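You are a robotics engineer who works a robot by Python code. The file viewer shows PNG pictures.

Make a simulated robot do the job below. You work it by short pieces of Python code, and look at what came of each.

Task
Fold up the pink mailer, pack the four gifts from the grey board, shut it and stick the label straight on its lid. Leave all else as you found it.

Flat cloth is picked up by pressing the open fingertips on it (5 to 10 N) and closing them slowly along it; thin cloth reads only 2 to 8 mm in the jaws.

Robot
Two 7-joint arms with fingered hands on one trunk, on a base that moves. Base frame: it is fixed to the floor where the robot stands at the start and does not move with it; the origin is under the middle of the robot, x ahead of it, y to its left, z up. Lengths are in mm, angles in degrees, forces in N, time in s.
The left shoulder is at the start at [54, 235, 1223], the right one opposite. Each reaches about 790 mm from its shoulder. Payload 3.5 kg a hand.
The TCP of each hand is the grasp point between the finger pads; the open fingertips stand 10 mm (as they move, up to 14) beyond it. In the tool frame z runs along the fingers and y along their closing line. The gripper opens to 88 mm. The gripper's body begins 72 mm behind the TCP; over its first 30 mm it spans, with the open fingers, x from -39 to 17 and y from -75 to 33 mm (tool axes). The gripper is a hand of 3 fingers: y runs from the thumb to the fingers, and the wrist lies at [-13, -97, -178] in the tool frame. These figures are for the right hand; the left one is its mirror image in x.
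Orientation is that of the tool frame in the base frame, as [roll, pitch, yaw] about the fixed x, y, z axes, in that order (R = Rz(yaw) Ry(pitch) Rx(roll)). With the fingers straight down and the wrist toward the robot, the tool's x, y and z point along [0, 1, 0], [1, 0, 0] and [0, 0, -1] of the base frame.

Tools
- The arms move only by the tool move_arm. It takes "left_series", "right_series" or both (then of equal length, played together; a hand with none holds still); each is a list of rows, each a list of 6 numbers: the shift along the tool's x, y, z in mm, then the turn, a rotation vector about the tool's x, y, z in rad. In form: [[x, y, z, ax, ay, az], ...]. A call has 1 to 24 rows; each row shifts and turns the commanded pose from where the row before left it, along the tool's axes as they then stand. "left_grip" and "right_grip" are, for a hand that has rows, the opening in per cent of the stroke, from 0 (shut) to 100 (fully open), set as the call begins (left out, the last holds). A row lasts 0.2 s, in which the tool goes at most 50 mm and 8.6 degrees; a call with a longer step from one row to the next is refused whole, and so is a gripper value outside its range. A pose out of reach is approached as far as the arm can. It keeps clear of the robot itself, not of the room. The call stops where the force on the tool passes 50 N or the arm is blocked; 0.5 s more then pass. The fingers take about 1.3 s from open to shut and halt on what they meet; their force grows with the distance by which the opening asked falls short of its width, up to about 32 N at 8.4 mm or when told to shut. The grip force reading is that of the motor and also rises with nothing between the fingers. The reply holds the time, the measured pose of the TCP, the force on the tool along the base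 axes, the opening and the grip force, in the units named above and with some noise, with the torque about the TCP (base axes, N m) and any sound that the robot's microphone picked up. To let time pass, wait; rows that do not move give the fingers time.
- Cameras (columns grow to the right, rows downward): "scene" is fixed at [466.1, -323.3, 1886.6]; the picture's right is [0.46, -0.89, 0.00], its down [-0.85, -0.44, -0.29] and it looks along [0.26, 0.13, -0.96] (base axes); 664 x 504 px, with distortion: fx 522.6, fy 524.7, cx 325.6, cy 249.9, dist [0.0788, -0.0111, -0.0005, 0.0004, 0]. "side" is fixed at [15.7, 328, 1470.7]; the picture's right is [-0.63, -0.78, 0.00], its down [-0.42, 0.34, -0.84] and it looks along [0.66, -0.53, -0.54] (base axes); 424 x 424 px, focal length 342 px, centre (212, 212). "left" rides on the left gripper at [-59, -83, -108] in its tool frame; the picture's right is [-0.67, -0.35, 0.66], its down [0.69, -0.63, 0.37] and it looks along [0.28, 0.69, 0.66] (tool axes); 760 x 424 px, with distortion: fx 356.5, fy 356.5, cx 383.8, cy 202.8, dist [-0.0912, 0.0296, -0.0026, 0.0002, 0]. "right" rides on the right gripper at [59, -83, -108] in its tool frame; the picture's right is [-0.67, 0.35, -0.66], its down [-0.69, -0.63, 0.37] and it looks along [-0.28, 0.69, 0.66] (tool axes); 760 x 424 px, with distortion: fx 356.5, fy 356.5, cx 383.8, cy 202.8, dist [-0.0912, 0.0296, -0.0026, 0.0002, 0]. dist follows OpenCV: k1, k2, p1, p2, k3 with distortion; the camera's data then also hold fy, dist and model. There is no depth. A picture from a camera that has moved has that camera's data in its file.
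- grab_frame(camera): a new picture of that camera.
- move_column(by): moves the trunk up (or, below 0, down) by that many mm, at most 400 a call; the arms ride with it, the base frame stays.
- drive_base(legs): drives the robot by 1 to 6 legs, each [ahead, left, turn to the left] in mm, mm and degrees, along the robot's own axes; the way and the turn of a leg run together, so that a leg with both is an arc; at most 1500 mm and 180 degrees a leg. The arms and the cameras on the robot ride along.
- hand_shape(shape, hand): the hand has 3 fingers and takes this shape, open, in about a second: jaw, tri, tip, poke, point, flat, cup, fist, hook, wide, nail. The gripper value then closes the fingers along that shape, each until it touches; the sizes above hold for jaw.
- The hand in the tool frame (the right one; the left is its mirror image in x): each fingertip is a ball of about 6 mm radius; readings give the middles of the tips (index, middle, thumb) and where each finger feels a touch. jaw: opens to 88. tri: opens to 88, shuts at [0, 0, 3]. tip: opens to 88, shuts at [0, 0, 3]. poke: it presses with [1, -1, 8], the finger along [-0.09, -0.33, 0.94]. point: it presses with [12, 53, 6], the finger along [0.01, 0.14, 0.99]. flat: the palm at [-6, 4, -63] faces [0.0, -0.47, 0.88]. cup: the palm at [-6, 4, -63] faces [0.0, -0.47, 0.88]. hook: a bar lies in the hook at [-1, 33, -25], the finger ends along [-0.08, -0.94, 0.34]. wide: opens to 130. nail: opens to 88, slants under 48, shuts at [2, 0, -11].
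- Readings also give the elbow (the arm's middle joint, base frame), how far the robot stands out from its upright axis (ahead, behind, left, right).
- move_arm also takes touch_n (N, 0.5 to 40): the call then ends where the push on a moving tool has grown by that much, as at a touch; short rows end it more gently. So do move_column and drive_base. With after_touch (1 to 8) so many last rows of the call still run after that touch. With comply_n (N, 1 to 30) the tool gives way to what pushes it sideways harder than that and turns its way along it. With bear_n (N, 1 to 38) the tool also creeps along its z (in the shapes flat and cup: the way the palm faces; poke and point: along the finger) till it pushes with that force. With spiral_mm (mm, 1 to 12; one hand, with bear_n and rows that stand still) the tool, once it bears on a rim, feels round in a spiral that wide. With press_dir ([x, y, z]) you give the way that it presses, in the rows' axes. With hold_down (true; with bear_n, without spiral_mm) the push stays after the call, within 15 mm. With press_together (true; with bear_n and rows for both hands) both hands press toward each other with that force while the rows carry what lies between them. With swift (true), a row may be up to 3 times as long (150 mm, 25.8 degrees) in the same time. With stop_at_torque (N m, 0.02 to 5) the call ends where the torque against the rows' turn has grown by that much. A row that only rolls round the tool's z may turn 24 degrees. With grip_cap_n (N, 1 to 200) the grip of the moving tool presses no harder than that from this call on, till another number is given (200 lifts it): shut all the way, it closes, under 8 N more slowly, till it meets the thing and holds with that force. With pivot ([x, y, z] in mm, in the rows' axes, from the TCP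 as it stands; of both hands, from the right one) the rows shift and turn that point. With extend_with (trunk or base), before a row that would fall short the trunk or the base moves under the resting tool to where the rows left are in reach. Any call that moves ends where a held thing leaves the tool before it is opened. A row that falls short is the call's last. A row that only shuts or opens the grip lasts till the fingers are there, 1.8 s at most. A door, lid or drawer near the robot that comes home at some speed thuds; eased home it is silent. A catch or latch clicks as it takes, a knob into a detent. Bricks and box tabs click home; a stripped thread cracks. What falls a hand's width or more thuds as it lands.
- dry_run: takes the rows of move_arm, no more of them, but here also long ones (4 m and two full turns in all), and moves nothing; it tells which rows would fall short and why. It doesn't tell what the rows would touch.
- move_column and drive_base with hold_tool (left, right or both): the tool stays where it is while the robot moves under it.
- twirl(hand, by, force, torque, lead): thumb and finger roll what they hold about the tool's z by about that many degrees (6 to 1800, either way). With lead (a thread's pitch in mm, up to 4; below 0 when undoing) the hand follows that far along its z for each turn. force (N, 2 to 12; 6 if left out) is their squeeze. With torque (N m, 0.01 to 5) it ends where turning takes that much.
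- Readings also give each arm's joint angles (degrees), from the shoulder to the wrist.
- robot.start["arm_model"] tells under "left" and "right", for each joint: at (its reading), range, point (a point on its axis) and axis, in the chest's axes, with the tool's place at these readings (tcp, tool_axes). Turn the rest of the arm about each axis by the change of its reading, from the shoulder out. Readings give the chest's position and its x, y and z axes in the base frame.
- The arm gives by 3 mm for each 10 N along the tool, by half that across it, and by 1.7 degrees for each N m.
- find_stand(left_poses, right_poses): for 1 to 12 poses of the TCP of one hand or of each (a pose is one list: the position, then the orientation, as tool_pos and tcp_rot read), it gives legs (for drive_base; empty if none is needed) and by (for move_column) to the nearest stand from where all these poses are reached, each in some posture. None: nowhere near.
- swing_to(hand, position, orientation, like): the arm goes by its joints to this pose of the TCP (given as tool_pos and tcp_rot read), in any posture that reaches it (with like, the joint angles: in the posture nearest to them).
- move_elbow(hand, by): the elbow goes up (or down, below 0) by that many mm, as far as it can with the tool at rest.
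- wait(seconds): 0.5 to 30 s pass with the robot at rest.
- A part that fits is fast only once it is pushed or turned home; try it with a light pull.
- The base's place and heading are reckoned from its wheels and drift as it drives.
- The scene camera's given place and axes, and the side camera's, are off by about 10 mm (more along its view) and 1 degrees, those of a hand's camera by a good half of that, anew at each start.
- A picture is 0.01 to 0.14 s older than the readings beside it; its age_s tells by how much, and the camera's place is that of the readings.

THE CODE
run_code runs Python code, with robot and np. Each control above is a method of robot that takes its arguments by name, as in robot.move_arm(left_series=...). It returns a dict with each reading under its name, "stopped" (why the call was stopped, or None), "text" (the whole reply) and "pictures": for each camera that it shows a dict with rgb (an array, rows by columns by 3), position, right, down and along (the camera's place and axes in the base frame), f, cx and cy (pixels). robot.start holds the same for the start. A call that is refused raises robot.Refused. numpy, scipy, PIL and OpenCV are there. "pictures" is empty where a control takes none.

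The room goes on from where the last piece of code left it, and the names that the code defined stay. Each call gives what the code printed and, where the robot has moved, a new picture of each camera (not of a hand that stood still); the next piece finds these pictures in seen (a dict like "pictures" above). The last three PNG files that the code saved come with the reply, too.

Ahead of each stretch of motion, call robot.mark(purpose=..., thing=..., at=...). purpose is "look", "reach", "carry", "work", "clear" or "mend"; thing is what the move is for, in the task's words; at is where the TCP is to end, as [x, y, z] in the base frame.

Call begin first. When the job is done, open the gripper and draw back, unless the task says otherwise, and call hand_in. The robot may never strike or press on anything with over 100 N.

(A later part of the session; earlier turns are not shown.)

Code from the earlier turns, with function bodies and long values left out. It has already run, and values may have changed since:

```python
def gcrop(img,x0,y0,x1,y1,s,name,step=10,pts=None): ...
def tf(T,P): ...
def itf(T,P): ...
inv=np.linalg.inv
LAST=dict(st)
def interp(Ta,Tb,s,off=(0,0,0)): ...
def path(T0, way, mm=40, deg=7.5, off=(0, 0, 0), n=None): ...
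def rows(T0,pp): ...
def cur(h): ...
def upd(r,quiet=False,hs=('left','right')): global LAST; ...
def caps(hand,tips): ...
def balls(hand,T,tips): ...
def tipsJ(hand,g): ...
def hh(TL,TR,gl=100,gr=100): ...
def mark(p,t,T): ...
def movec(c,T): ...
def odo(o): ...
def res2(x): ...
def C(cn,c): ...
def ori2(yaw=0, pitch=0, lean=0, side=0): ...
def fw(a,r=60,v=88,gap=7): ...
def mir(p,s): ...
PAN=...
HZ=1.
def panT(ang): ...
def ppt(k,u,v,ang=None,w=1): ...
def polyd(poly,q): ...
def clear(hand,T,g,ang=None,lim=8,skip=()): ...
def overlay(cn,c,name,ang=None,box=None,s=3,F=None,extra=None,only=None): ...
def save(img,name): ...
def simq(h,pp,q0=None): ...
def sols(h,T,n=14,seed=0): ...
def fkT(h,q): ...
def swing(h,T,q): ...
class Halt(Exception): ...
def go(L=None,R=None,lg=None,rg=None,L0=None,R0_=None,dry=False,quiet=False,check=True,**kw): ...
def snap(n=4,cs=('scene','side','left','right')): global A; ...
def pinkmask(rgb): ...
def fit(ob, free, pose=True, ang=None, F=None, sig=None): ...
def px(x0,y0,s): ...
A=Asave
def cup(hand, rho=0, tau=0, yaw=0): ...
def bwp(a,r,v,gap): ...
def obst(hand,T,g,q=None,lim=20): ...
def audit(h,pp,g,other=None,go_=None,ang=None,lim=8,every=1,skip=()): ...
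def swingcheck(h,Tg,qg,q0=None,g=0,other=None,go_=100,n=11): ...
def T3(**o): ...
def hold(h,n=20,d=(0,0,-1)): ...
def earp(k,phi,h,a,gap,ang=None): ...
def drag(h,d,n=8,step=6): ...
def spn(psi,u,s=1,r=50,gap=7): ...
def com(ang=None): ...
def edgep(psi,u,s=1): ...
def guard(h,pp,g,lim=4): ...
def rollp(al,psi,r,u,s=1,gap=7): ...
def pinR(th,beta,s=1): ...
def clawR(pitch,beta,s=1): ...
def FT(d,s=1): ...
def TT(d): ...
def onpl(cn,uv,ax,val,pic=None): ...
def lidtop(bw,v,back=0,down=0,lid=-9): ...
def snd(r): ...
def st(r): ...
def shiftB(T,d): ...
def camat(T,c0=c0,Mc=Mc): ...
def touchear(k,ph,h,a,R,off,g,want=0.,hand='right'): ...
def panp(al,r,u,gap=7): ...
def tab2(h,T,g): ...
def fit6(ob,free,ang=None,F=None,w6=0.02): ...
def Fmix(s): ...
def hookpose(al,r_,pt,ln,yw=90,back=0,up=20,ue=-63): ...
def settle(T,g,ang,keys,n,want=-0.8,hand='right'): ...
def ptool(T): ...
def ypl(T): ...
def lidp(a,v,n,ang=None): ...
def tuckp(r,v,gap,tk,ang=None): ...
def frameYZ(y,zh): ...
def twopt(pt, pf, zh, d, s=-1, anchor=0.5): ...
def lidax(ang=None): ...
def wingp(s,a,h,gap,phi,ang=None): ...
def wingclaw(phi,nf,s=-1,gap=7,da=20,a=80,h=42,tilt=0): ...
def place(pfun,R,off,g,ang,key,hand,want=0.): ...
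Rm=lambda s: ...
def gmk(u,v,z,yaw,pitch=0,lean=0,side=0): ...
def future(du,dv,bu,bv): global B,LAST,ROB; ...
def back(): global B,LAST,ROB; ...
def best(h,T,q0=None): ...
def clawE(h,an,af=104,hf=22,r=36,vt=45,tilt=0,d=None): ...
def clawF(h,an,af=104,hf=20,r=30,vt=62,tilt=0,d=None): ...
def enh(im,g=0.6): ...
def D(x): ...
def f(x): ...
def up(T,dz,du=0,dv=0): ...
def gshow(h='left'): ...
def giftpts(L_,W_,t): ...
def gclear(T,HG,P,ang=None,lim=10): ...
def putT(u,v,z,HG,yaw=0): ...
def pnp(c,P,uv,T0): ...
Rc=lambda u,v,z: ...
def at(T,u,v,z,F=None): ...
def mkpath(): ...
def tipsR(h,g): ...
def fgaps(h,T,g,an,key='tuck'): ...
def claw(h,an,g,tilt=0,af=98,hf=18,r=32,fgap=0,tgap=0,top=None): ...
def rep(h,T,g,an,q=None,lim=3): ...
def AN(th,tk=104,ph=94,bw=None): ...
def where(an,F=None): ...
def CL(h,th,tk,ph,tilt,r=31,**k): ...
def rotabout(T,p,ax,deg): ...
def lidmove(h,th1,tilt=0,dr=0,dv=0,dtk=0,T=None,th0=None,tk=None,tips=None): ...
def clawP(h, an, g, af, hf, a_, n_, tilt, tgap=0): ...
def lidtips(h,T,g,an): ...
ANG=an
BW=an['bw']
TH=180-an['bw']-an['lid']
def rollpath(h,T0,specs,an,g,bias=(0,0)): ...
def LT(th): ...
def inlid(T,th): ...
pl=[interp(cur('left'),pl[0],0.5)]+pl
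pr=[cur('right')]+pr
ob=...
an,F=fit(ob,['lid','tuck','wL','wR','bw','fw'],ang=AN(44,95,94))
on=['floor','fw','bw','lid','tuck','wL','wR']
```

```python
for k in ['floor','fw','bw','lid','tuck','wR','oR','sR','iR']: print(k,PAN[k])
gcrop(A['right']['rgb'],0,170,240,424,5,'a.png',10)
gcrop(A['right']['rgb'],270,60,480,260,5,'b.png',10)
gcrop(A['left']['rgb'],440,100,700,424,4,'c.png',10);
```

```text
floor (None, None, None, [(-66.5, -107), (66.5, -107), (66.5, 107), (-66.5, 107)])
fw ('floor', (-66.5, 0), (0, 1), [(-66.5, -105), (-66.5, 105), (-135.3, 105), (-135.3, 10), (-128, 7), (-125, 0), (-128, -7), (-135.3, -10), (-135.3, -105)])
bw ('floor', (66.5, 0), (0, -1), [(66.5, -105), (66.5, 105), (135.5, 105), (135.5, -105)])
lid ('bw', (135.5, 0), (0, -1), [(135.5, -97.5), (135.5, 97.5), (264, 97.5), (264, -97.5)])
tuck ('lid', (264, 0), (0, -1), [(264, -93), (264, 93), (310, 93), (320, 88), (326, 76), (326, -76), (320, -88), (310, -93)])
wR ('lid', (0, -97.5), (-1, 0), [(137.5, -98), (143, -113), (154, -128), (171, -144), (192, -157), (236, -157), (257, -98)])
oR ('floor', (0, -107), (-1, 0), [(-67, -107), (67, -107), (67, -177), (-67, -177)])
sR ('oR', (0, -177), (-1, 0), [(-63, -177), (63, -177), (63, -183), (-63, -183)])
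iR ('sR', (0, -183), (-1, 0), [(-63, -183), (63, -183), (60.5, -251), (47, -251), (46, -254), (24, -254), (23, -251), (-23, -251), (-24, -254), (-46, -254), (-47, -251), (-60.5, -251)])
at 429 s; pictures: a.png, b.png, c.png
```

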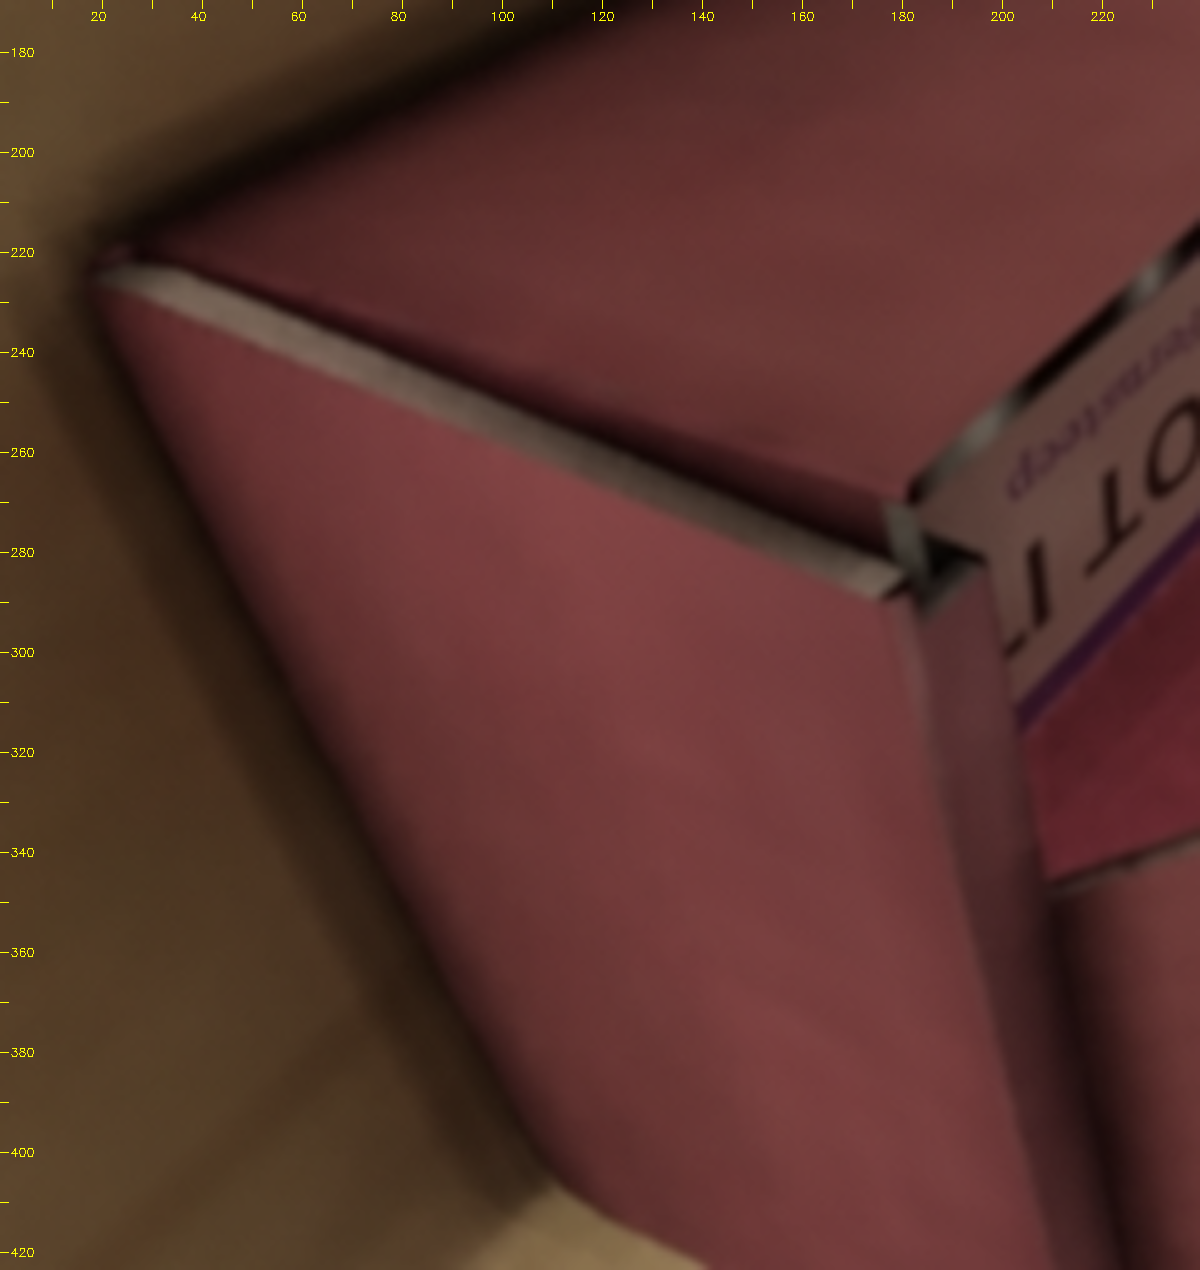

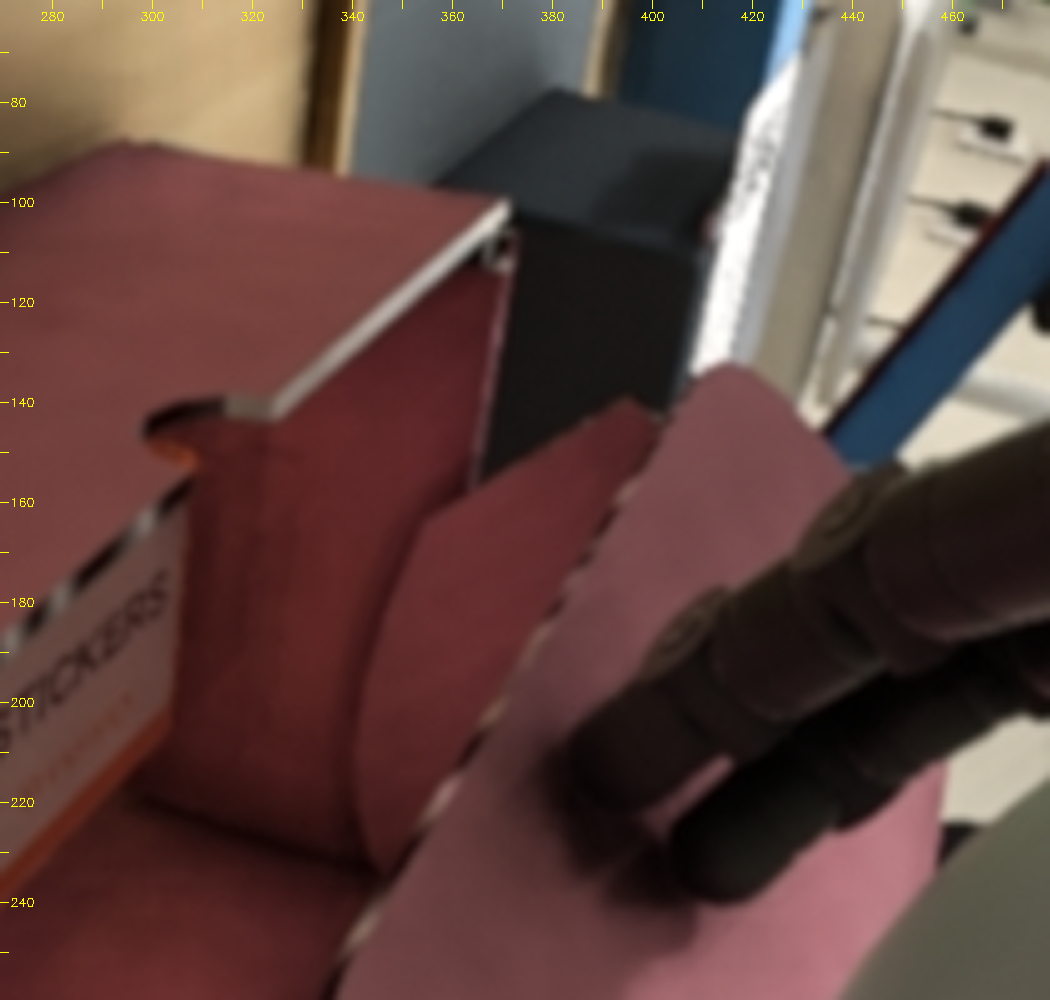

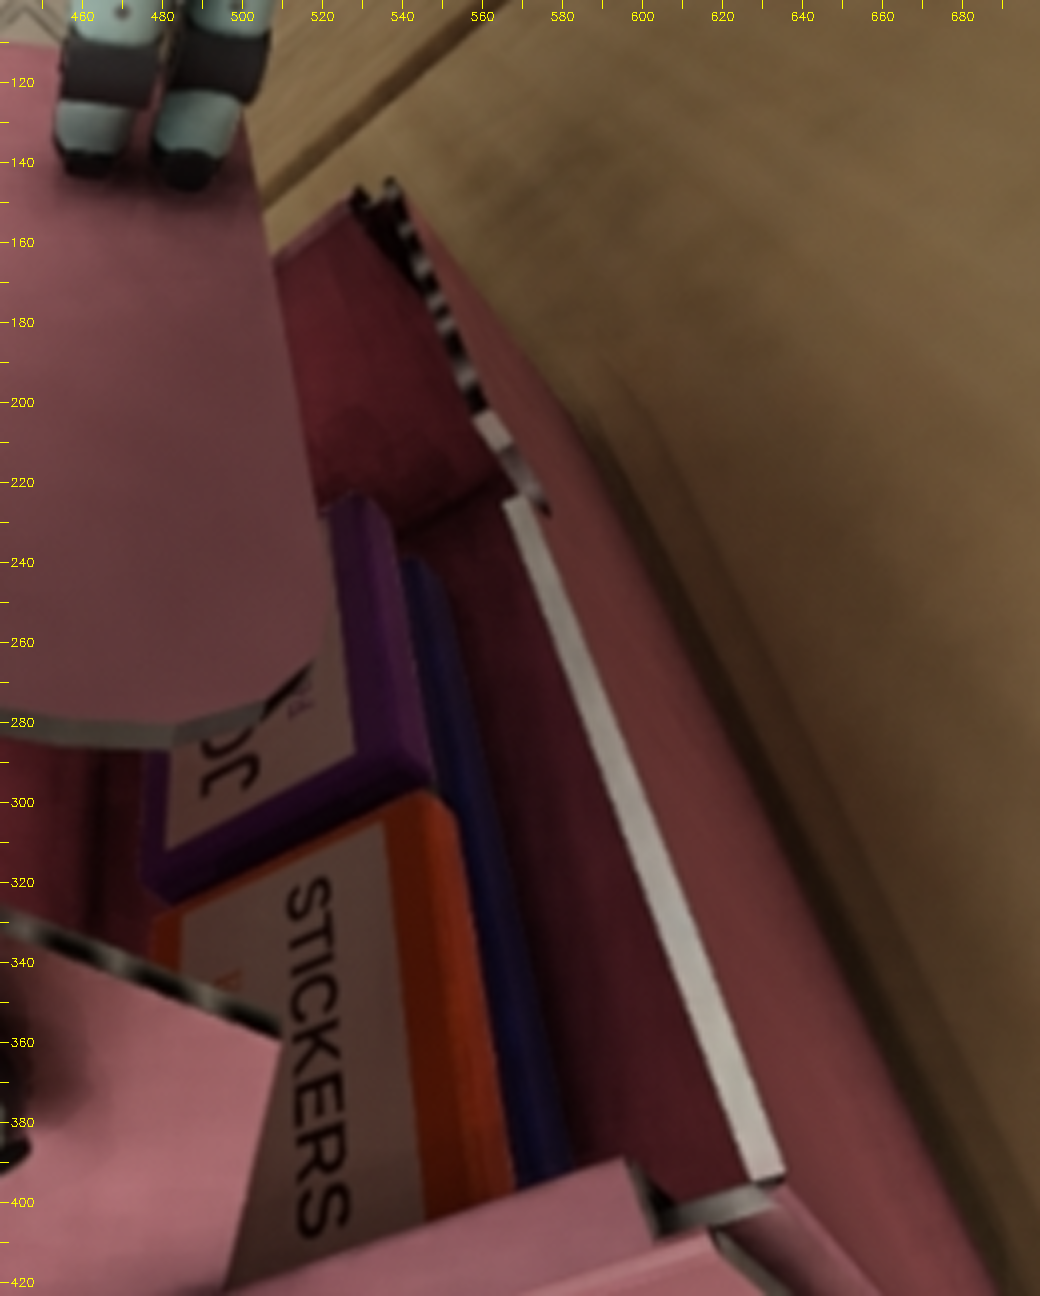

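```python
ob=[('left','lid',(264,97.5,1),(323,269)),('left','lid',(264,-95,0),(415,107)),('left','wL',(236,157,0),(509,359)),('left','fw',(-135.3,-105,1),(537,145)),('left','fw',(-135.3,10,1),(568,224)),('left','fw',(-135.3,105,1),(631,394)),('left','tuck',(326,76,0),(517,266)),('left','tuck',(310,93,1),(482,283.5)),
('right','fw',(-135.3,-105,1),(181.5,269)),('right','fw',(-135.3,105,1),(371,101)),('right','fw',(-135.3,10,1),(324,141.5)),('right','oR',(-67,-177,1),(178,286.5)),('right','oR',(67,-107,0),(109,405)),('right','oR',(-67,-107,0),(19,225)),('right','floor',(-66.5,107,0),(293,88)),('right','wR',(236,-157,0),(269,329)),('right','lid',(264,-97.5,1),(424,414)),('right','tuck',(326,76,0),(409,134)),('right','wL',(236,157,2),(395,139)),('right','wL',(192,157,2),(354,165)),
('scene','fw',(-135,105),(300,278)),('scene','bw',(135.5,105),(321.5,216.5)),('scene','bw',(135.5,-105),(421,249))]
an,F=fit(ob,['lid','tuck','wL','wR','bw','fw'],ang=AN(44,95,94)); print('theta',180-an['bw']-an['lid'])
an6,F6=fit6(ob,['lid','tuck','wL','wR','bw','fw'],ang=AN(44,95,94)); print('theta',180-an6['bw']-an6['lid'])
an2,F2=fit(ob,['lid','tuck','wL','wR','fw'],ang=AN(44,95,94)); print('theta',180-an2['bw']-an2['lid'])
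for a_,F_ in ((an,F),(an6,F6),(an2,F2)):
    where(a_,F_)
    T=panT(a_); hg=tf(T['bw'],[135.5,0,HZ]); w=tf(T['fw'],[-135.3,0,2]); print('hinge',hg.round(1),'wall inner top',w.round(1),'dist',np.linalg.norm(hg-w).round(1),'tip R',np.linalg.norm(tf(T['tuck'],[326,0,0])-hg).round(1))
    print(np.round(itf(F_@T['lid'],tf(cur('left'),LAST['left_fingertips']))-[135.5,0,1],1))
print(HZ, LAST['left_fingertips'],LAST['right_fingertips'])
print(LAST['text'])
```

```text
shift [10.3 -1.   6.1] {'lid': np.float64(43.2), 'tuck': np.float64(98.5), 'wL': np.float64(88.2), 'wR': np.float64(89.6), 'bw': np.float64(92.8), 'fw': np.float64(83.9)} res [[2.8, 0.3], [-0.5, 0.5], [0.1, -0.4], [-0.4, -0.6], [-0.4, -0.9], [-0.8, -2.0], [0.5, -0.7], [-5.3, 3.8], [-0.2, -0.9], [0.9, -0.2], [0.5, -0.1], [3.0, 0.5], [2.7, 0.0], [0.4, -1.3], [1.0, -0.1], [-0.6, -0.3], [-1.1, 0.9], [0.9, 0.1], [1.2, -0.0], [1.3, -1.1], [1.5, -0.7], [2.2, 0.7], [-0.1, 0.3]]
theta 43.93595141588843
pose [11.  -1.  -0.1 -0.2 -0.8  6.2] {'lid': 43.4, 'tuck': 98.2, 'wL': 88.6, 'wR': 89.6, 'bw': 92.2, 'fw': 84.7} res [[3.1, 0.6], [-0.7, 0.3], [0.2, -0.3], [-0.4, 0.1], [-0.2, 0.1], [-0.2, -0.5], [0.9, -0.5], [-4.8, 4.1], [-1.0, -0.6], [-0.0, -0.2], [-0.5, 0.0], [2.0, -0.2], [3.7, 0.8], [-0.2, -0.7], [0.2, 0.1], [-0.1, -0.0], [-0.4, 0.5], [0.8, -0.1], [1.0, 0.0], [1.1, -0.9], [1.6, -0.7], [2.2, 0.4], [-0.1, -0.2]]
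theta 44.342897168059594
shift [ 9.3 -1.1  6.3] {'lid': np.float64(45.2), 'tuck': np.float64(97.8), 'wL': np.float64(88.6), 'wR': np.float64(90.4), 'fw': np.float64(84.8)} res [[3.0, 0.8], [-0.6, 1.0], [-0.2, -0.2], [-0.6, -0.5], [-0.5, -1.1], [-0.5, -2.5], [0.6, -0.7], [-5.2, 3.9], [-0.2, -0.4], [0.9, -0.4], [0.5, -0.1], [2.6, -0.1], [2.6, -0.5], [-0.3, -2.1], [1.0, -0.8], [-0.7, -0.4], [-1.9, 1.3], [0.8, 0.2], [0.8, 0.3], [1.0, -0.7], [1.5, -0.5], [2.3, 0.3], [-0.0, -0.3]]
theta 43.64575645283134
left thumb a,h,gap [95.2 32.2  7.4] fingers r [ -4.7 -10.5] v [38. 44.] gap [-14.  -25.4]
right thumb a,h,gap [120.5  42.4  -1.3] fingers r [51.2 37.5] v [-29. -27.] gap [10.7 11.7]
theta 43.9
hinge [63.1  0.  69.9] wall inner top [-72.8   0.   69.5] dist 135.9 tip R 135.1
[[115.3  38.3  -6.7]
 [105.   43.7 -14.2]
 [ 95.2 105.9  31.9]]
left thumb a,h,gap [95.4 32.   7.3] fingers r [ -4.8 -10.7] v [38. 43.] gap [-14.3 -25.6]
right thumb a,h,gap [120.4  42.7  -1.1] fingers r [51.2 37.6] v [-29. -27.] gap [10.5 11.5]
theta 44.3
hinge [63.8  0.  69.9] wall inner top [-71.9   0.   69.6] dist 135.8 tip R 135.4
[[115.   37.9  -6.8]
 [104.7  43.3 -14.2]
 [ 95.4 105.6  31.8]]
left thumb a,h,gap [95.9 32.2  7.6] fingers r [ -4.8 -10.8] v [38. 44.] gap [-13.4 -24.7]
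right thumb a,h,gap [121.6  42.7  -0.8] fingers r [51.3 37.7] v [-29. -27.] gap [11.1 12.1]
theta 43.6
hinge [65.1  0.  70. ] wall inner top [-71.8   0.   69.6] dist 136.9 tip R 135.8
[[115.9  38.3  -6.6]
 [105.5  43.7 -14. ]
 [ 95.9 105.9  32. ]]
1.0 [[-5.3, 40.4, 2.9], [8.3, 37.7, 3.2], [-0.3, -39.8, 1.4]] [[4.3, 32.5, 4.3], [-9.4, 34.0, 3.3], [0.3, -36.6, 2.8]]
t: 428.7
left_tool_pos: [743.1, -195.3, 936.0]
left_tcp_rot: [147.6, 0.3, 21.8]
left_contact_force: [3.7, 1.1, 2.4]
left_moment: [-0.02, 0.08, 0.14]
left_gripper_width: 64.6
left_finger_force: 0.2
left_shape: jaw
left_fingertips: [[-5.3, 40.4, 2.9], [8.3, 37.7, 3.2], [-0.3, -39.8, 1.4]]
left_touch: [[-8.3, 37.4, 5.0], -, [-1.2, -36.6, 5.3]]
left_joint angles: [68.5, 62.3, -91.4, 107.2, 39.9, 10.5, 27.0]
left_elbow: [547.2, 182.6, 1180.1]
right_tool_pos: [717.9, -335.1, 927.9]
right_tcp_rot: [173.5, 53.0, -166.4]
right_contact_force: [-2.6, -1.7, 0.5]
right_moment: [0.09, 0.04, 0.16]
right_gripper_width: 58.3
right_finger_force: 0.7
right_shape: jaw
right_fingertips: [[4.3, 32.5, 4.3], [-9.4, 34.0, 3.3], [0.3, -36.6, 2.8]]
right_touch: [[7.7, 35.7, 9.6], [-5.1, 33.9, 9.2], [-0.2, -31.9, -0.4]]
right_joint angles: [70.4, 63.4, -97.7, 121.8, -26.4, -17.6, 45.8]
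right_elbow: [552.0, -714.4, 1187.2]
left joints allow a turn about the tool's z of: [210.0, -120.0]
right joints allow a turn about the tool's z of: [140.0, -70.0]
trunk travel left (down, up): [-287.0, 168.0]
robot x, y, heading: [286.0, -269.2, 0.5]
stands out: [488.0, 264.0, 520.0, 522.0]
chest position: [281.7, -268.9, 1211.4]
chest axes: [[0.9969, 0.0084, -0.0778], [-0.0084, 1.0, 0.0001], [0.0778, 0.0006, 0.997]]
at 429 s; pictures: none, as the robot has not moved
```

```python
B=F.copy(); BW=92.5; TH=44.0
ANG=AN(TH,94,88.5); ANG['fw']=84.5
where(ANG)
TL0,TR0=cur('left'),cur('right')
def inT(key,P,an=None,F=None):
    q=itf((B if F is None else F)@panT(ANG if an is None else an)[key],P); o={'lid':135.5,'tuck':264}[key]
    return np.round(np.c_[q[:,0]-o,q[:,1],1-q[:,2]],1)
print('R tips in tuck',inT('tuck',tf(TR0,LAST['right_fingertips'])).tolist())
print('L tips in lid',inT('lid',tf(TL0,LAST['left_fingertips'])).tolist())
print('R axes in B',np.round(B[:3,:3].T@TR0[:3,:3],2).T.tolist())
print('L axes in B',np.round(B[:3,:3].T@TL0[:3,:3],2).T.tolist())
# left target: jaw 100, roll 8 deg about lid's a axis, index at a=55,v=33
Lf=B@panT(ANG)['lid']; ea,ev,en=Lf[:3,0],Lf[:3,1],-Lf[:3,2]
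def putL(T,g,a,v,gap,an):
    Lf=B@panT(an)['lid']; p=tf(T,tipsR('left',g)[0]); q=tf(Lf,[135.5+a,v,1-gap]); T=T.copy(); T[:3,3]+=q-p; return T
for roll in (-8,0,8):
    T=rotabout(TL0,TL0[:3,3],ea,roll); T=putL(T,100,55,33,6.7,ANG)
    print(roll,inT('lid',tf(T,tipsR('left',100))).tolist(),np.round(itf(B,tf(T,tipsR('left',100))),0).tolist(),clear('left',T,tipsR('left',100),ANG,12))
```

```text
left thumb a,h,gap [95.5 32.5  7.5] fingers r [ -5.3 -12.1] v [38. 44.] gap [-13.3 -24.1]
right thumb a,h,gap [120.7  42.8  -2.1] fingers r [52.3 38.8] v [-29. -27.] gap [6.9 9. ]
theta 44.0
R tips in tuck [[52.3, -28.9, 6.9], [38.8, -26.7, 9.0], [43.2, -96.5, -4.8]]
L tips in lid [[115.6, 38.3, 6.2], [105.3, 43.7, 13.8], [95.5, 105.9, -32.3]]
R axes in B [[-0.6, -0.06, -0.8], [-0.2, 0.98, 0.07], [0.78, 0.2, -0.6]]
L axes in B [[0.97, 0.25, -0.01], [0.21, -0.82, 0.54], [0.13, -0.52, -0.84]]
-8 [[55.0, 33.0, 6.7], [45.2, 35.1, 16.5], [29.7, 122.4, -31.1]] [[29.0, 33.0, 113.0], [42.0, 35.0, 113.0], [21.0, 122.0, 68.0]] [('lid', 'idxD', -0.8), ('eBL', 'thD', 10.3), ('oL', 'thD', 6.9), ('sL', 'thD', 7.2)]
0 [[55.0, 33.0, 6.7], [45.2, 36.5, 16.1], [29.7, 116.3, -43.2]] [[29.0, 33.0, 113.0], [42.0, 36.0, 113.0], [12.0, 116.0, 59.0]] [('lid', 'idxD', -0.8), ('eBL', 'thD', 3.4), ('oL', 'thD', 0.8), ('sL', 'thD', 3.7), ('iL', 'thD', 6.8), ('wL', 'thD', 9.3)]
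8 [[55.0, 33.0, 6.7], [45.2, 37.7, 15.5], [29.7, 108.5, -54.3]] [[29.0, 33.0, 113.0], [42.0, 38.0, 112.0], [4.0, 109.0, 52.0]] [('lid', 'idxD', -0.8), ('eFL', 'thD', 5.5), ('eBL', 'thD', -4.9), ('oL', 'thD', -7.0), ('sL', 'thD', -0.5), ('iL', 'thD', -1.0), ('wL', 'palm1', 1.6)]
at 429 s; pictures: none, as the robot has not moved
```

```python
def putR(T,g,r,v,gap,an,i=0):
    p=tf(T,tipsR('right',g)[i]); q=tf(B@panT(an)['tuck'],[264+r,v,1-gap]); T=T.copy(); T[:3,3]+=q-p; return T
gL,gR=100,76
TLr=rotabout(TL0,TL0[:3,3],ea,-11)
L1=putL(TLr,gL,92,33,6.4,ANG); L2=putL(TLr,gL,55,33,6.4,ANG)
Tk=B@panT(ANG)['tuck']; er=Tk[:3,0]
for s in (17,-17):
    T=putR(rotabout(TR0,TR0[:3,3],er,s),gR,52,-26,6.9,ANG); print(s,inT('tuck',tf(T,tipsR('right',gR))).tolist())
```

```text
17 [[52.0, -26.0, 6.9], [38.1, -24.9, 7.4], [41.2, -104.4, 15.3]]
-17 [[52.0, -26.0, 6.9], [38.1, -25.4, 7.9], [41.2, -95.7, -29.9]]
at 429 s; pictures: none, as the robot has not moved
```

```python
def AN2(th,tk): 
    a=AN(th,tk,88.5); return a
R1=putR(rotabout(TR0,TR0[:3,3],er,17),gR,52,-27,6.9,ANG); R2=putR(R1,gR,52,14,6.9,ANG)
XT=inv(B@panT(ANG)['tuck'])@R2
seq=[(44,94),(40,98),(36,102),(32,104)]
Ls=[L1,L2]; Rs=[R1,R2]; As=[ANG,ANG]
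for th,tk in seq[1:]:
    a=AN2(th,tk); Ls.append(putL(TLr,gL,55,33,6.4,a)); Rs.append(B@panT(a)['tuck']@XT); As.append(a)
audit('left',Ls,gL,Rs,gR,As,10); audit('right',Rs,gR,Ls,gL,As,10)
for T,a in zip(Rs,As):
    print(np.round(itf(B,tf(T,tipsR('right',gR)))).tolist(),'tuck tip',np.round(tf(panT(a)['tuck'],[326,0,0]),1), np.round(B[:3,:3].T@T[:3,2],2))
```

```text
0 [2, 80, 121] [('lid', 'idxD', -1.1)] [] (72, 'idxD', 'midD') [87, 55, -113, 96, 28, 23, 38] 0.0 [-128, 423, 430]
1 [28, 80, 95] [('lid', 'idxD', -1.1), ('oL', 'thD', 8.6), ('sL', 'thD', 8.6)] [] (75, 'idxP', 'midD') [85, 50, -114, 86, 26, 30, 38] 0.0 [-119, 402, 411]
2 [25, 80, 92] [('lid', 'idxD', -1.1), ('oL', 'thD', 8.5), ('sL', 'thD', 8.6)] [] (75, 'idxP', 'midD') [84, 50, -114, 86, 26, 29, 38] 0.0 [-119, 404, 408]
3 [23, 80, 90] [('lid', 'idxD', -1.1), ('oL', 'thD', 8.5), ('sL', 'thD', 9.0)] [] (74, 'idxD', 'midD') [83, 50, -113, 86, 26, 29, 37] 0.0 [-120, 405, 406]
4 [20, 80, 87] [('lid', 'idxD', -1.1), ('oL', 'thD', 8.5), ('sL', 'thD', 9.3)] [] (73, 'idxD', 'midD') [83, 50, -113, 87, 26, 28, 37] 0.0 [-121, 406, 403]
0 [-68, -65, 134] [('tuck', 'idxD', -0.6)] [] (72, 'idxD', 'midD') [82, 57, -108, 130, 6, -49, 41] 0.0 [-235, -384, 418]
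1 [-68, -24, 134] [('tuck', 'idxD', -0.6)] [] (75, 'idxP', 'midD') [83, 49, -106, 128, 13, -56, 42] 0.0 [-209, -351, 407]
2 [-70, -24, 122] [('tuck', 'idxD', -0.6)] [] (75, 'idxP', 'midD') [76, 48, -106, 128, 2, -63, 44] 0.0 [-216, -354, 371]
3 [-71, -24, 111] [('tuck', 'idxD', -0.6)] [] (74, 'idxD', 'midD') [70, 46, -106, 125, -9, -69, 45] 0.0 [-224, -353, 339]
4 [-72, -24, 100] [('tuck', 'idxD', -0.6)] [] (73, 'idxD', 'midD') [66, 44, -107, 122, -18, -73, 47] 0.0 [-231, -349, 315]
[[-68.0, -27.0, 124.0], [-59.0, -26.0, 135.0], [-67.0, -105.0, 138.0]] tuck tip [-69.6   0.  112.3] [ 0.79 -0.1  -0.61]
[[-68.0, 14.0, 124.0], [-59.0, 15.0, 135.0], [-67.0, -64.0, 138.0]] tuck tip [-69.6   0.  112.3] [ 0.79 -0.1  -0.61]
[[-68.0, 14.0, 112.0], [-61.0, 15.0, 124.0], [-70.0, -64.0, 126.0]] tuck tip [-68.6   0.  100.5] [ 0.87 -0.1  -0.49]
[[-68.0, 14.0, 101.0], [-63.0, 15.0, 114.0], [-71.0, -64.0, 114.0]] tuck tip [-66.6   0.   89.2] [ 0.93 -0.1  -0.37]
[[-68.0, 14.0, 91.0], [-64.0, 15.0, 104.0], [-73.0, -64.0, 104.0]] tuck tip [-65.6   0.   79.4] [ 0.96 -0.1  -0.27]
at 429 s; pictures: none, as the robot has not moved
```

```python
print([j['range'] for j in robot.start['arm_model']['right']['joints']] if 'joints' in robot.start['arm_model']['right'] else robot.start['arm_model']['right'])
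pL=path(TL0,[(L1,14),(L2,10)]); pR=path(TR0,[(R1,8),(R2,10)],deg=5)
print(len(pL),len(pR))
go(L=pL+Ls[2:],R=pR+Rs[2:],dry=True);
```

```text
{'at': [-65.53, 82.16, 38.61, 144.02, 54.26, -47.22, 64.04], 'range': [[-66.0, 170.0], [-23.0, 147.0], [-147.0, 147.0], [2.0, 144.0], [-164.0, 164.0], [-164.0, 164.0], [-172.0, 172.0]], 'point': [[37.8, -171.0, 1.3], [19.6, -235.0, 12.6], [-15.2, -317.8, 21.7], [-72.2, -522.5, 32.2], [14.5, -500.6, -2.6], [170.9, -401.3, -61.4], [207.4, -401.3, -102.5]], 'axis': [[-0.0006, -0.9549, 0.2971], [-0.4157, 0.2704, 0.8684], [-0.3854, -0.9172, 0.1011], [0.3843, -0.0599, 0.9213], [0.8047, 0.5108, -0.3025], [0.9149, -0.3776, 0.1428], [0.6631, -0.0012, -0.7486]], 'slides': [False, False, False, False, False, False, False], 'tcp': [281.5, -388.9, -231.0], 'tool_axes': [[-0.0011, 1.0, -0.0026], [0.9969, 0.0013, 0.0791], [0.0791, -0.0025, -0.9969]]}
6 9
every row is in reach
left fingertips at the last pose, as now bent (base frame): [[783.0, -223.0, 900.0], [797.0, -219.0, 900.0], [771.0, -151.0, 868.0]]
right fingertips at the last pose, as now bent (base frame): [[705.0, -266.0, 891.0], [707.0, -264.0, 904.0], [709.0, -335.0, 902.0]]
at 429 s; pictures: scene, side
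```

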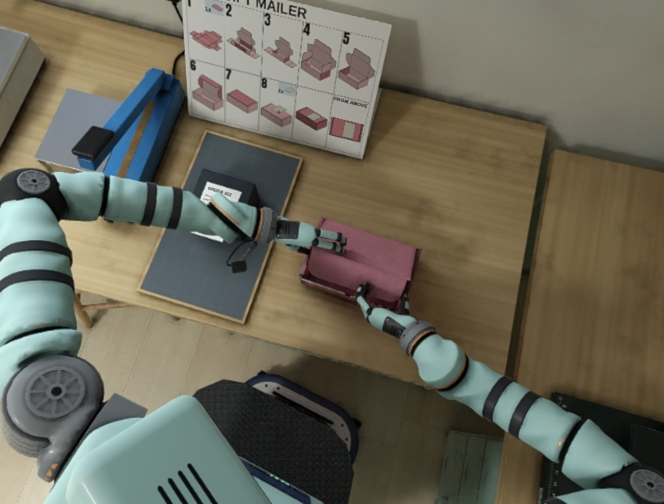

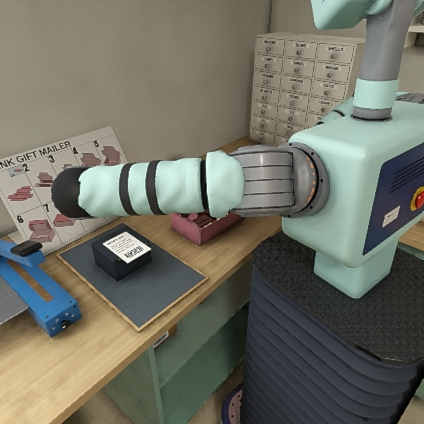

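```python
mark('mend','lid and tuck flap of the pink mailer',R2)
r=go(L=pL,R=pR,lg=gL,rg=gR); st(r)
print(LAST['left_touch'],LAST['right_touch'],LAST['left_fingertips'],LAST['right_fingertips'])
print('R tips in tuck',inT('tuck',tf(cur('right'),LAST['right_fingertips'])).tolist())
print('L tips in lid',inT('lid',tf(cur('left'),LAST['left_fingertips'])).tolist())
snap(3)
on=['floor','fw','bw','lid','tuck','wL','wR']
overlay('left',A['left'],'a.png',s=2,only=on)
overlay('right',A['right'],'b.png',s=2,only=on)
overlay('scene',A['scene'],'c.png',box=(260,180,460,340),s=6,only=on);
```

```text
t 430.8 stopped None
left tcpB [26.9 79.6 95.4] F [ 1.1 -0.8  5.6] w 85.2 ff 0.1 tipsB [[26.8, 39.6, 108.7], [40.5, 33.6, 114.2], [22.0, 124.2, 73.5]] q [86.0, 50.0, -116.0, 87.0, 30.0, 30.0, 34.0] elb [600.0, 115.0, 1220.0]
right tcpB [-67.8 -24.1 134.7] F [-2.7 -0.4  1.4] w 67.4 ff 0.0 tipsB [[-66.4, 14.8, 124.2], [-58.8, 16.0, 134.9], [-67.4, -64.1, 138.4]] q [86.0, 48.0, -108.0, 128.0, 12.0, -57.0, 46.0] elb [615.0, -632.0, 1220.0]
  > left_touch: [[-7.2, 40.6, 6.7], -, -]
  > right_touch: [-, [-9.6, 41.7, 10.9], -]
  > left joints allow a turn about the tool's z of: [250.0, -160.0]
  > right joints allow a turn about the tool's z of: [150.0, -60.0]
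L w 85.2 ff 0.1 F [1.2, -0.6, 5.6] | R tcp [-67.8 -24.1 134.7] F [-2.6, -0.7, 1.4] w 67.4 ff 0.0 None
SOUND: []
[[-7.2, 40.6, 6.7], None, None] [None, [-9.6, 41.7, 10.9], None] [[-4.2, 41.7, 4.6], [8.9, 50.7, 3.1], [-0.4, -49.9, 1.0]] [[4.4, 39.9, 3.6], [-8.8, 40.0, 3.0], [0.0, -40.1, 2.0]]
R tips in tuck [[50.9, 14.8, 6.2], [37.8, 16.0, 7.3], [40.7, -64.1, 16.1]]
L tips in lid [[53.3, 39.6, 2.4], [47.2, 33.6, 15.9], [32.3, 124.2, -26.3]]
at 431 s; pictures: scene, right, left, side, a.png, b.png, c.png
```

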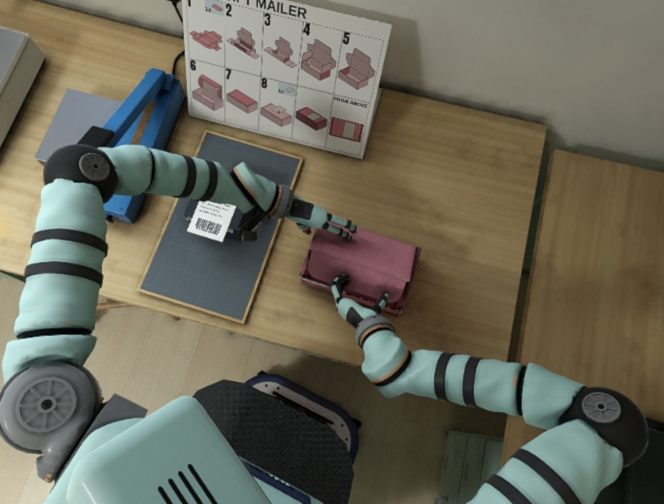

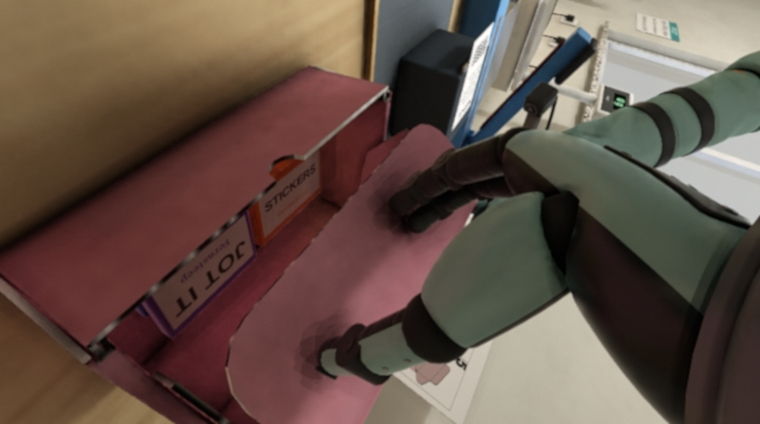

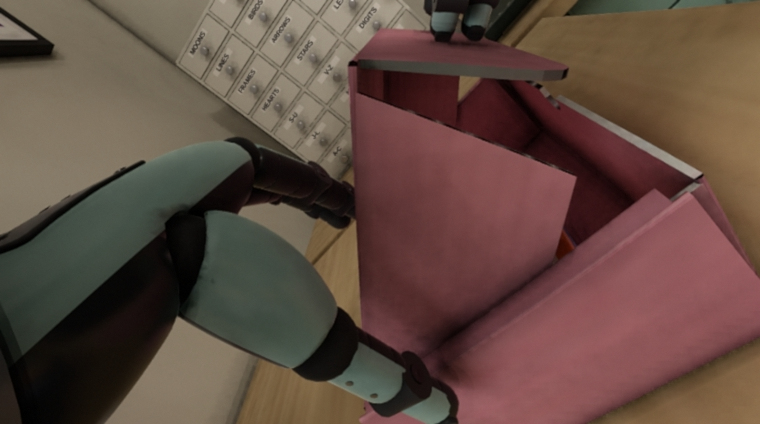

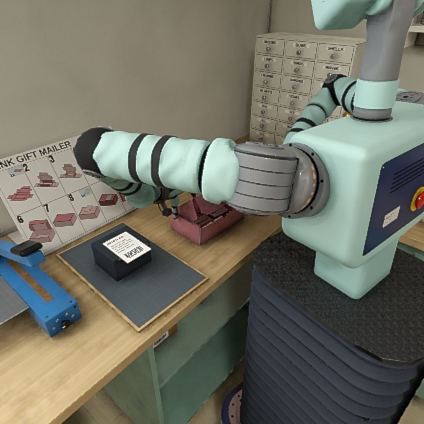

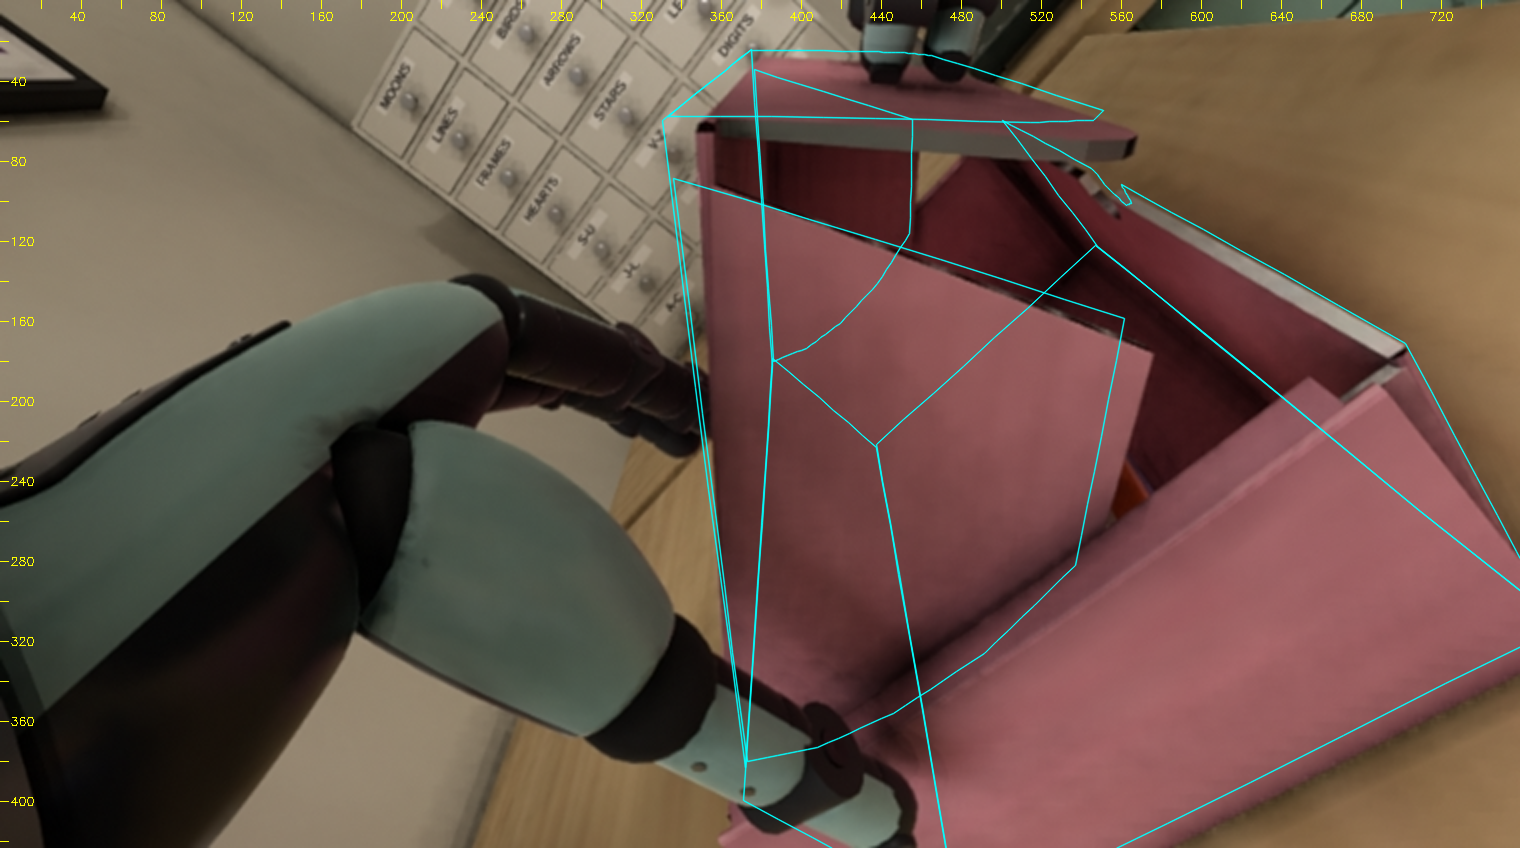

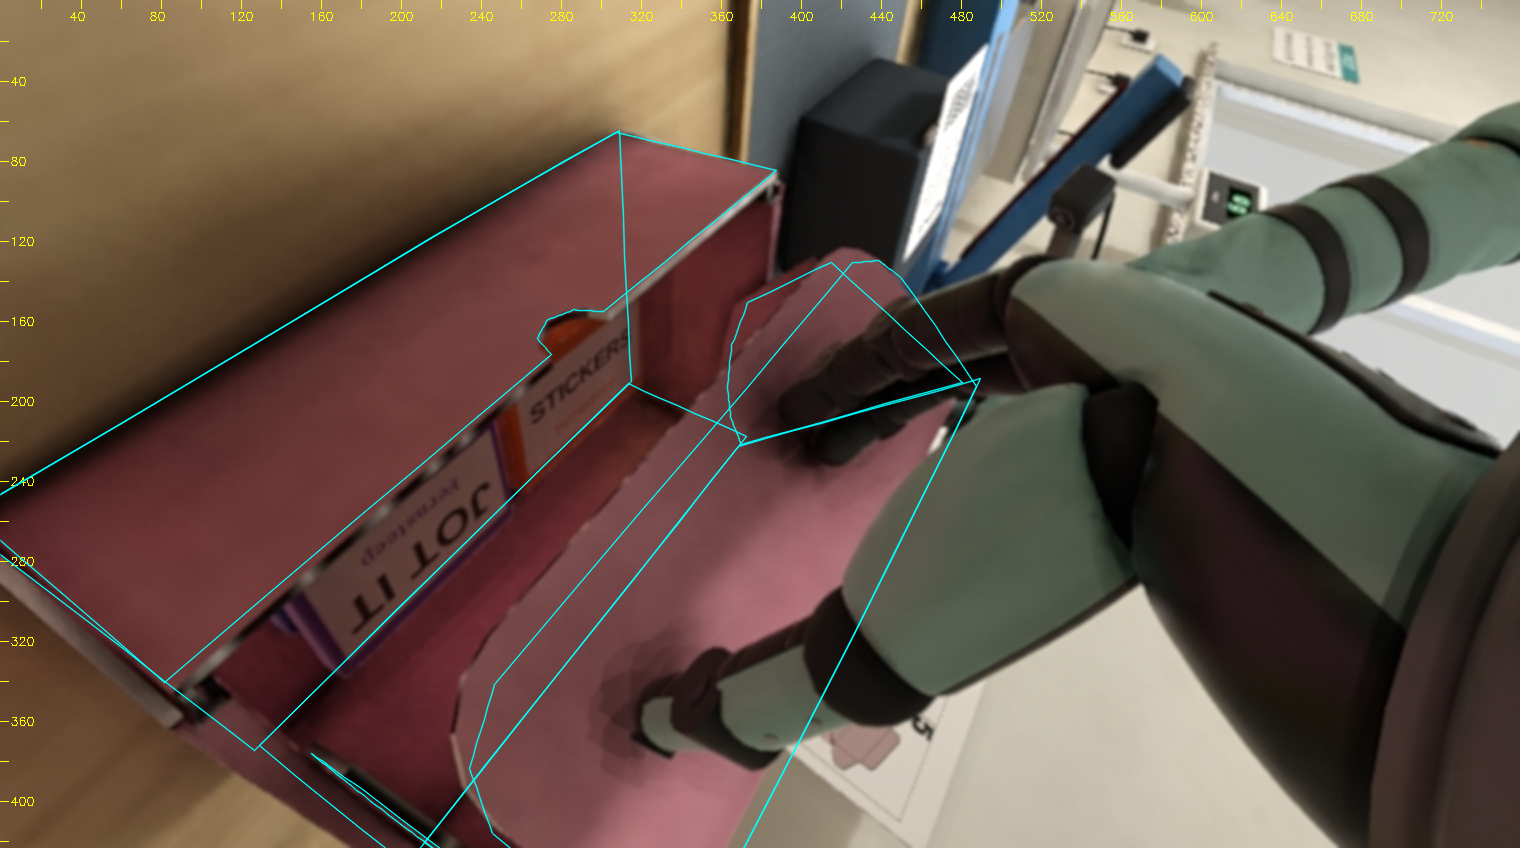

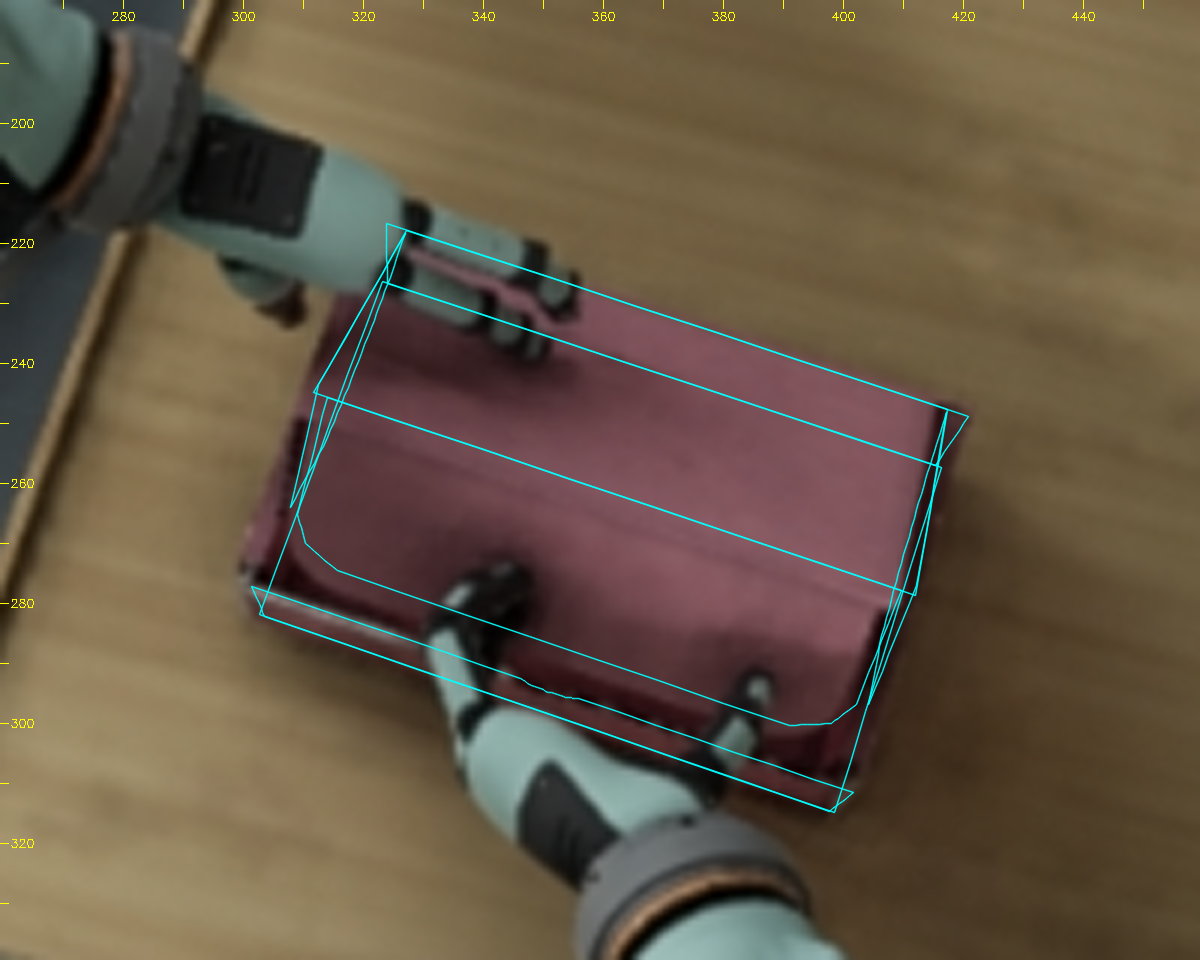

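```python
ob=[('left','lid',(264,97.5,0),(348,62)),('left','tuck',(326,76,0),(567,66)),('left','wL',(236,157,0),(575,176)),('left','wL',(257,98,0),(356,92)),('left','fw',(-135.3,105,1),(697,175)),('left','fw',(-135.3,10,1),(556,95)),('left','oL',(-67,177,0),(688,193)),('left','lid',(264,-97.5,0),(377,29)),
('right','fw',(-135.3,-105,1),(88,346)),('right','fw',(-135.3,10,1),(304,158)),('right','fw',(-135.3,105,1),(388,88)),('right','floor',(-66.5,107,0),(309,66)),('right','tuck',(326,-76,0),(231,338)),('right','tuck',(326,76,0),(413,126)),('right','oR',(-67,-177,1),(88,361)),
('scene','fw',(-135,105),(300,278)),('scene','bw',(135.5,-105),(421,249))]
an,F=fit(ob,['lid','tuck','wL','bw','fw']); print('theta',180-an['bw']-an['lid'])
def rep(an,F):
    T=panT(an); hg=tf(T['bw'],[135.5,0,HZ]); w=tf(T['fw'],[-135.3,0,2]); tp=tf(T['tuck'],[326,0,0])
    print('hinge',hg.round(1),'wall inner top',w.round(1),'dist',np.linalg.norm(hg-w).round(1),'tip',tp.round(1),'R',np.linalg.norm(tp-hg).round(1))
    print('R tips in tuck',inT('tuck',tf(cur('right'),LAST['right_fingertips']),an,F).tolist(),np.round(itf(F,tf(cur('right'),LAST['right_fingertips'])),1).tolist())
    print('L tips in lid',inT('lid',tf(cur('left'),LAST['left_fingertips']),an,F).tolist())
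rep(an,F)
overlay('left',A['left'],'a.png',s=2,only=on,ang=an,F=F)
overlay('right',A['right'],'b.png',s=2,only=on,ang=an,F=F);
```

```text
shift [1.1 0.5 0.6] {'lid': np.float64(47.3), 'tuck': np.float64(94.3), 'wL': np.float64(87.2), 'bw': np.float64(91.5), 'fw': np.float64(85.6)} res [[0.5, 0.5], [-0.7, 0.3], [0.7, -0.6], [-0.1, 0.4], [-0.2, -0.6], [-0.1, -0.0], [-1.2, -2.6], [1.2, -0.6], [-0.5, 0.0], [-1.3, 0.7], [-0.2, -0.5], [-0.5, -0.8], [1.1, -2.0], [2.0, 0.3], [1.7, -1.1], [2.0, -1.6], [-0.2, -1.7]]
theta 41.20170495148887
hinge [64.8  0.  70. ] wall inner top [-70.7   0.   69.7] dist 135.5 tip [-70.    0.  105.6] R 139.3
R tips in tuck [[45.6, 15.0, 10.1], [32.4, 16.2, 10.4], [35.4, -63.8, 20.1]] [[-67.3, 15.0, 124.2], [-59.7, 16.2, 134.9], [-69.2, -63.8, 138.4]]
L tips in lid [[54.5, 38.8, 3.7], [47.9, 32.6, 16.8], [34.3, 123.5, -25.3]]
at 431 s; pictures: a.png, b.png
```

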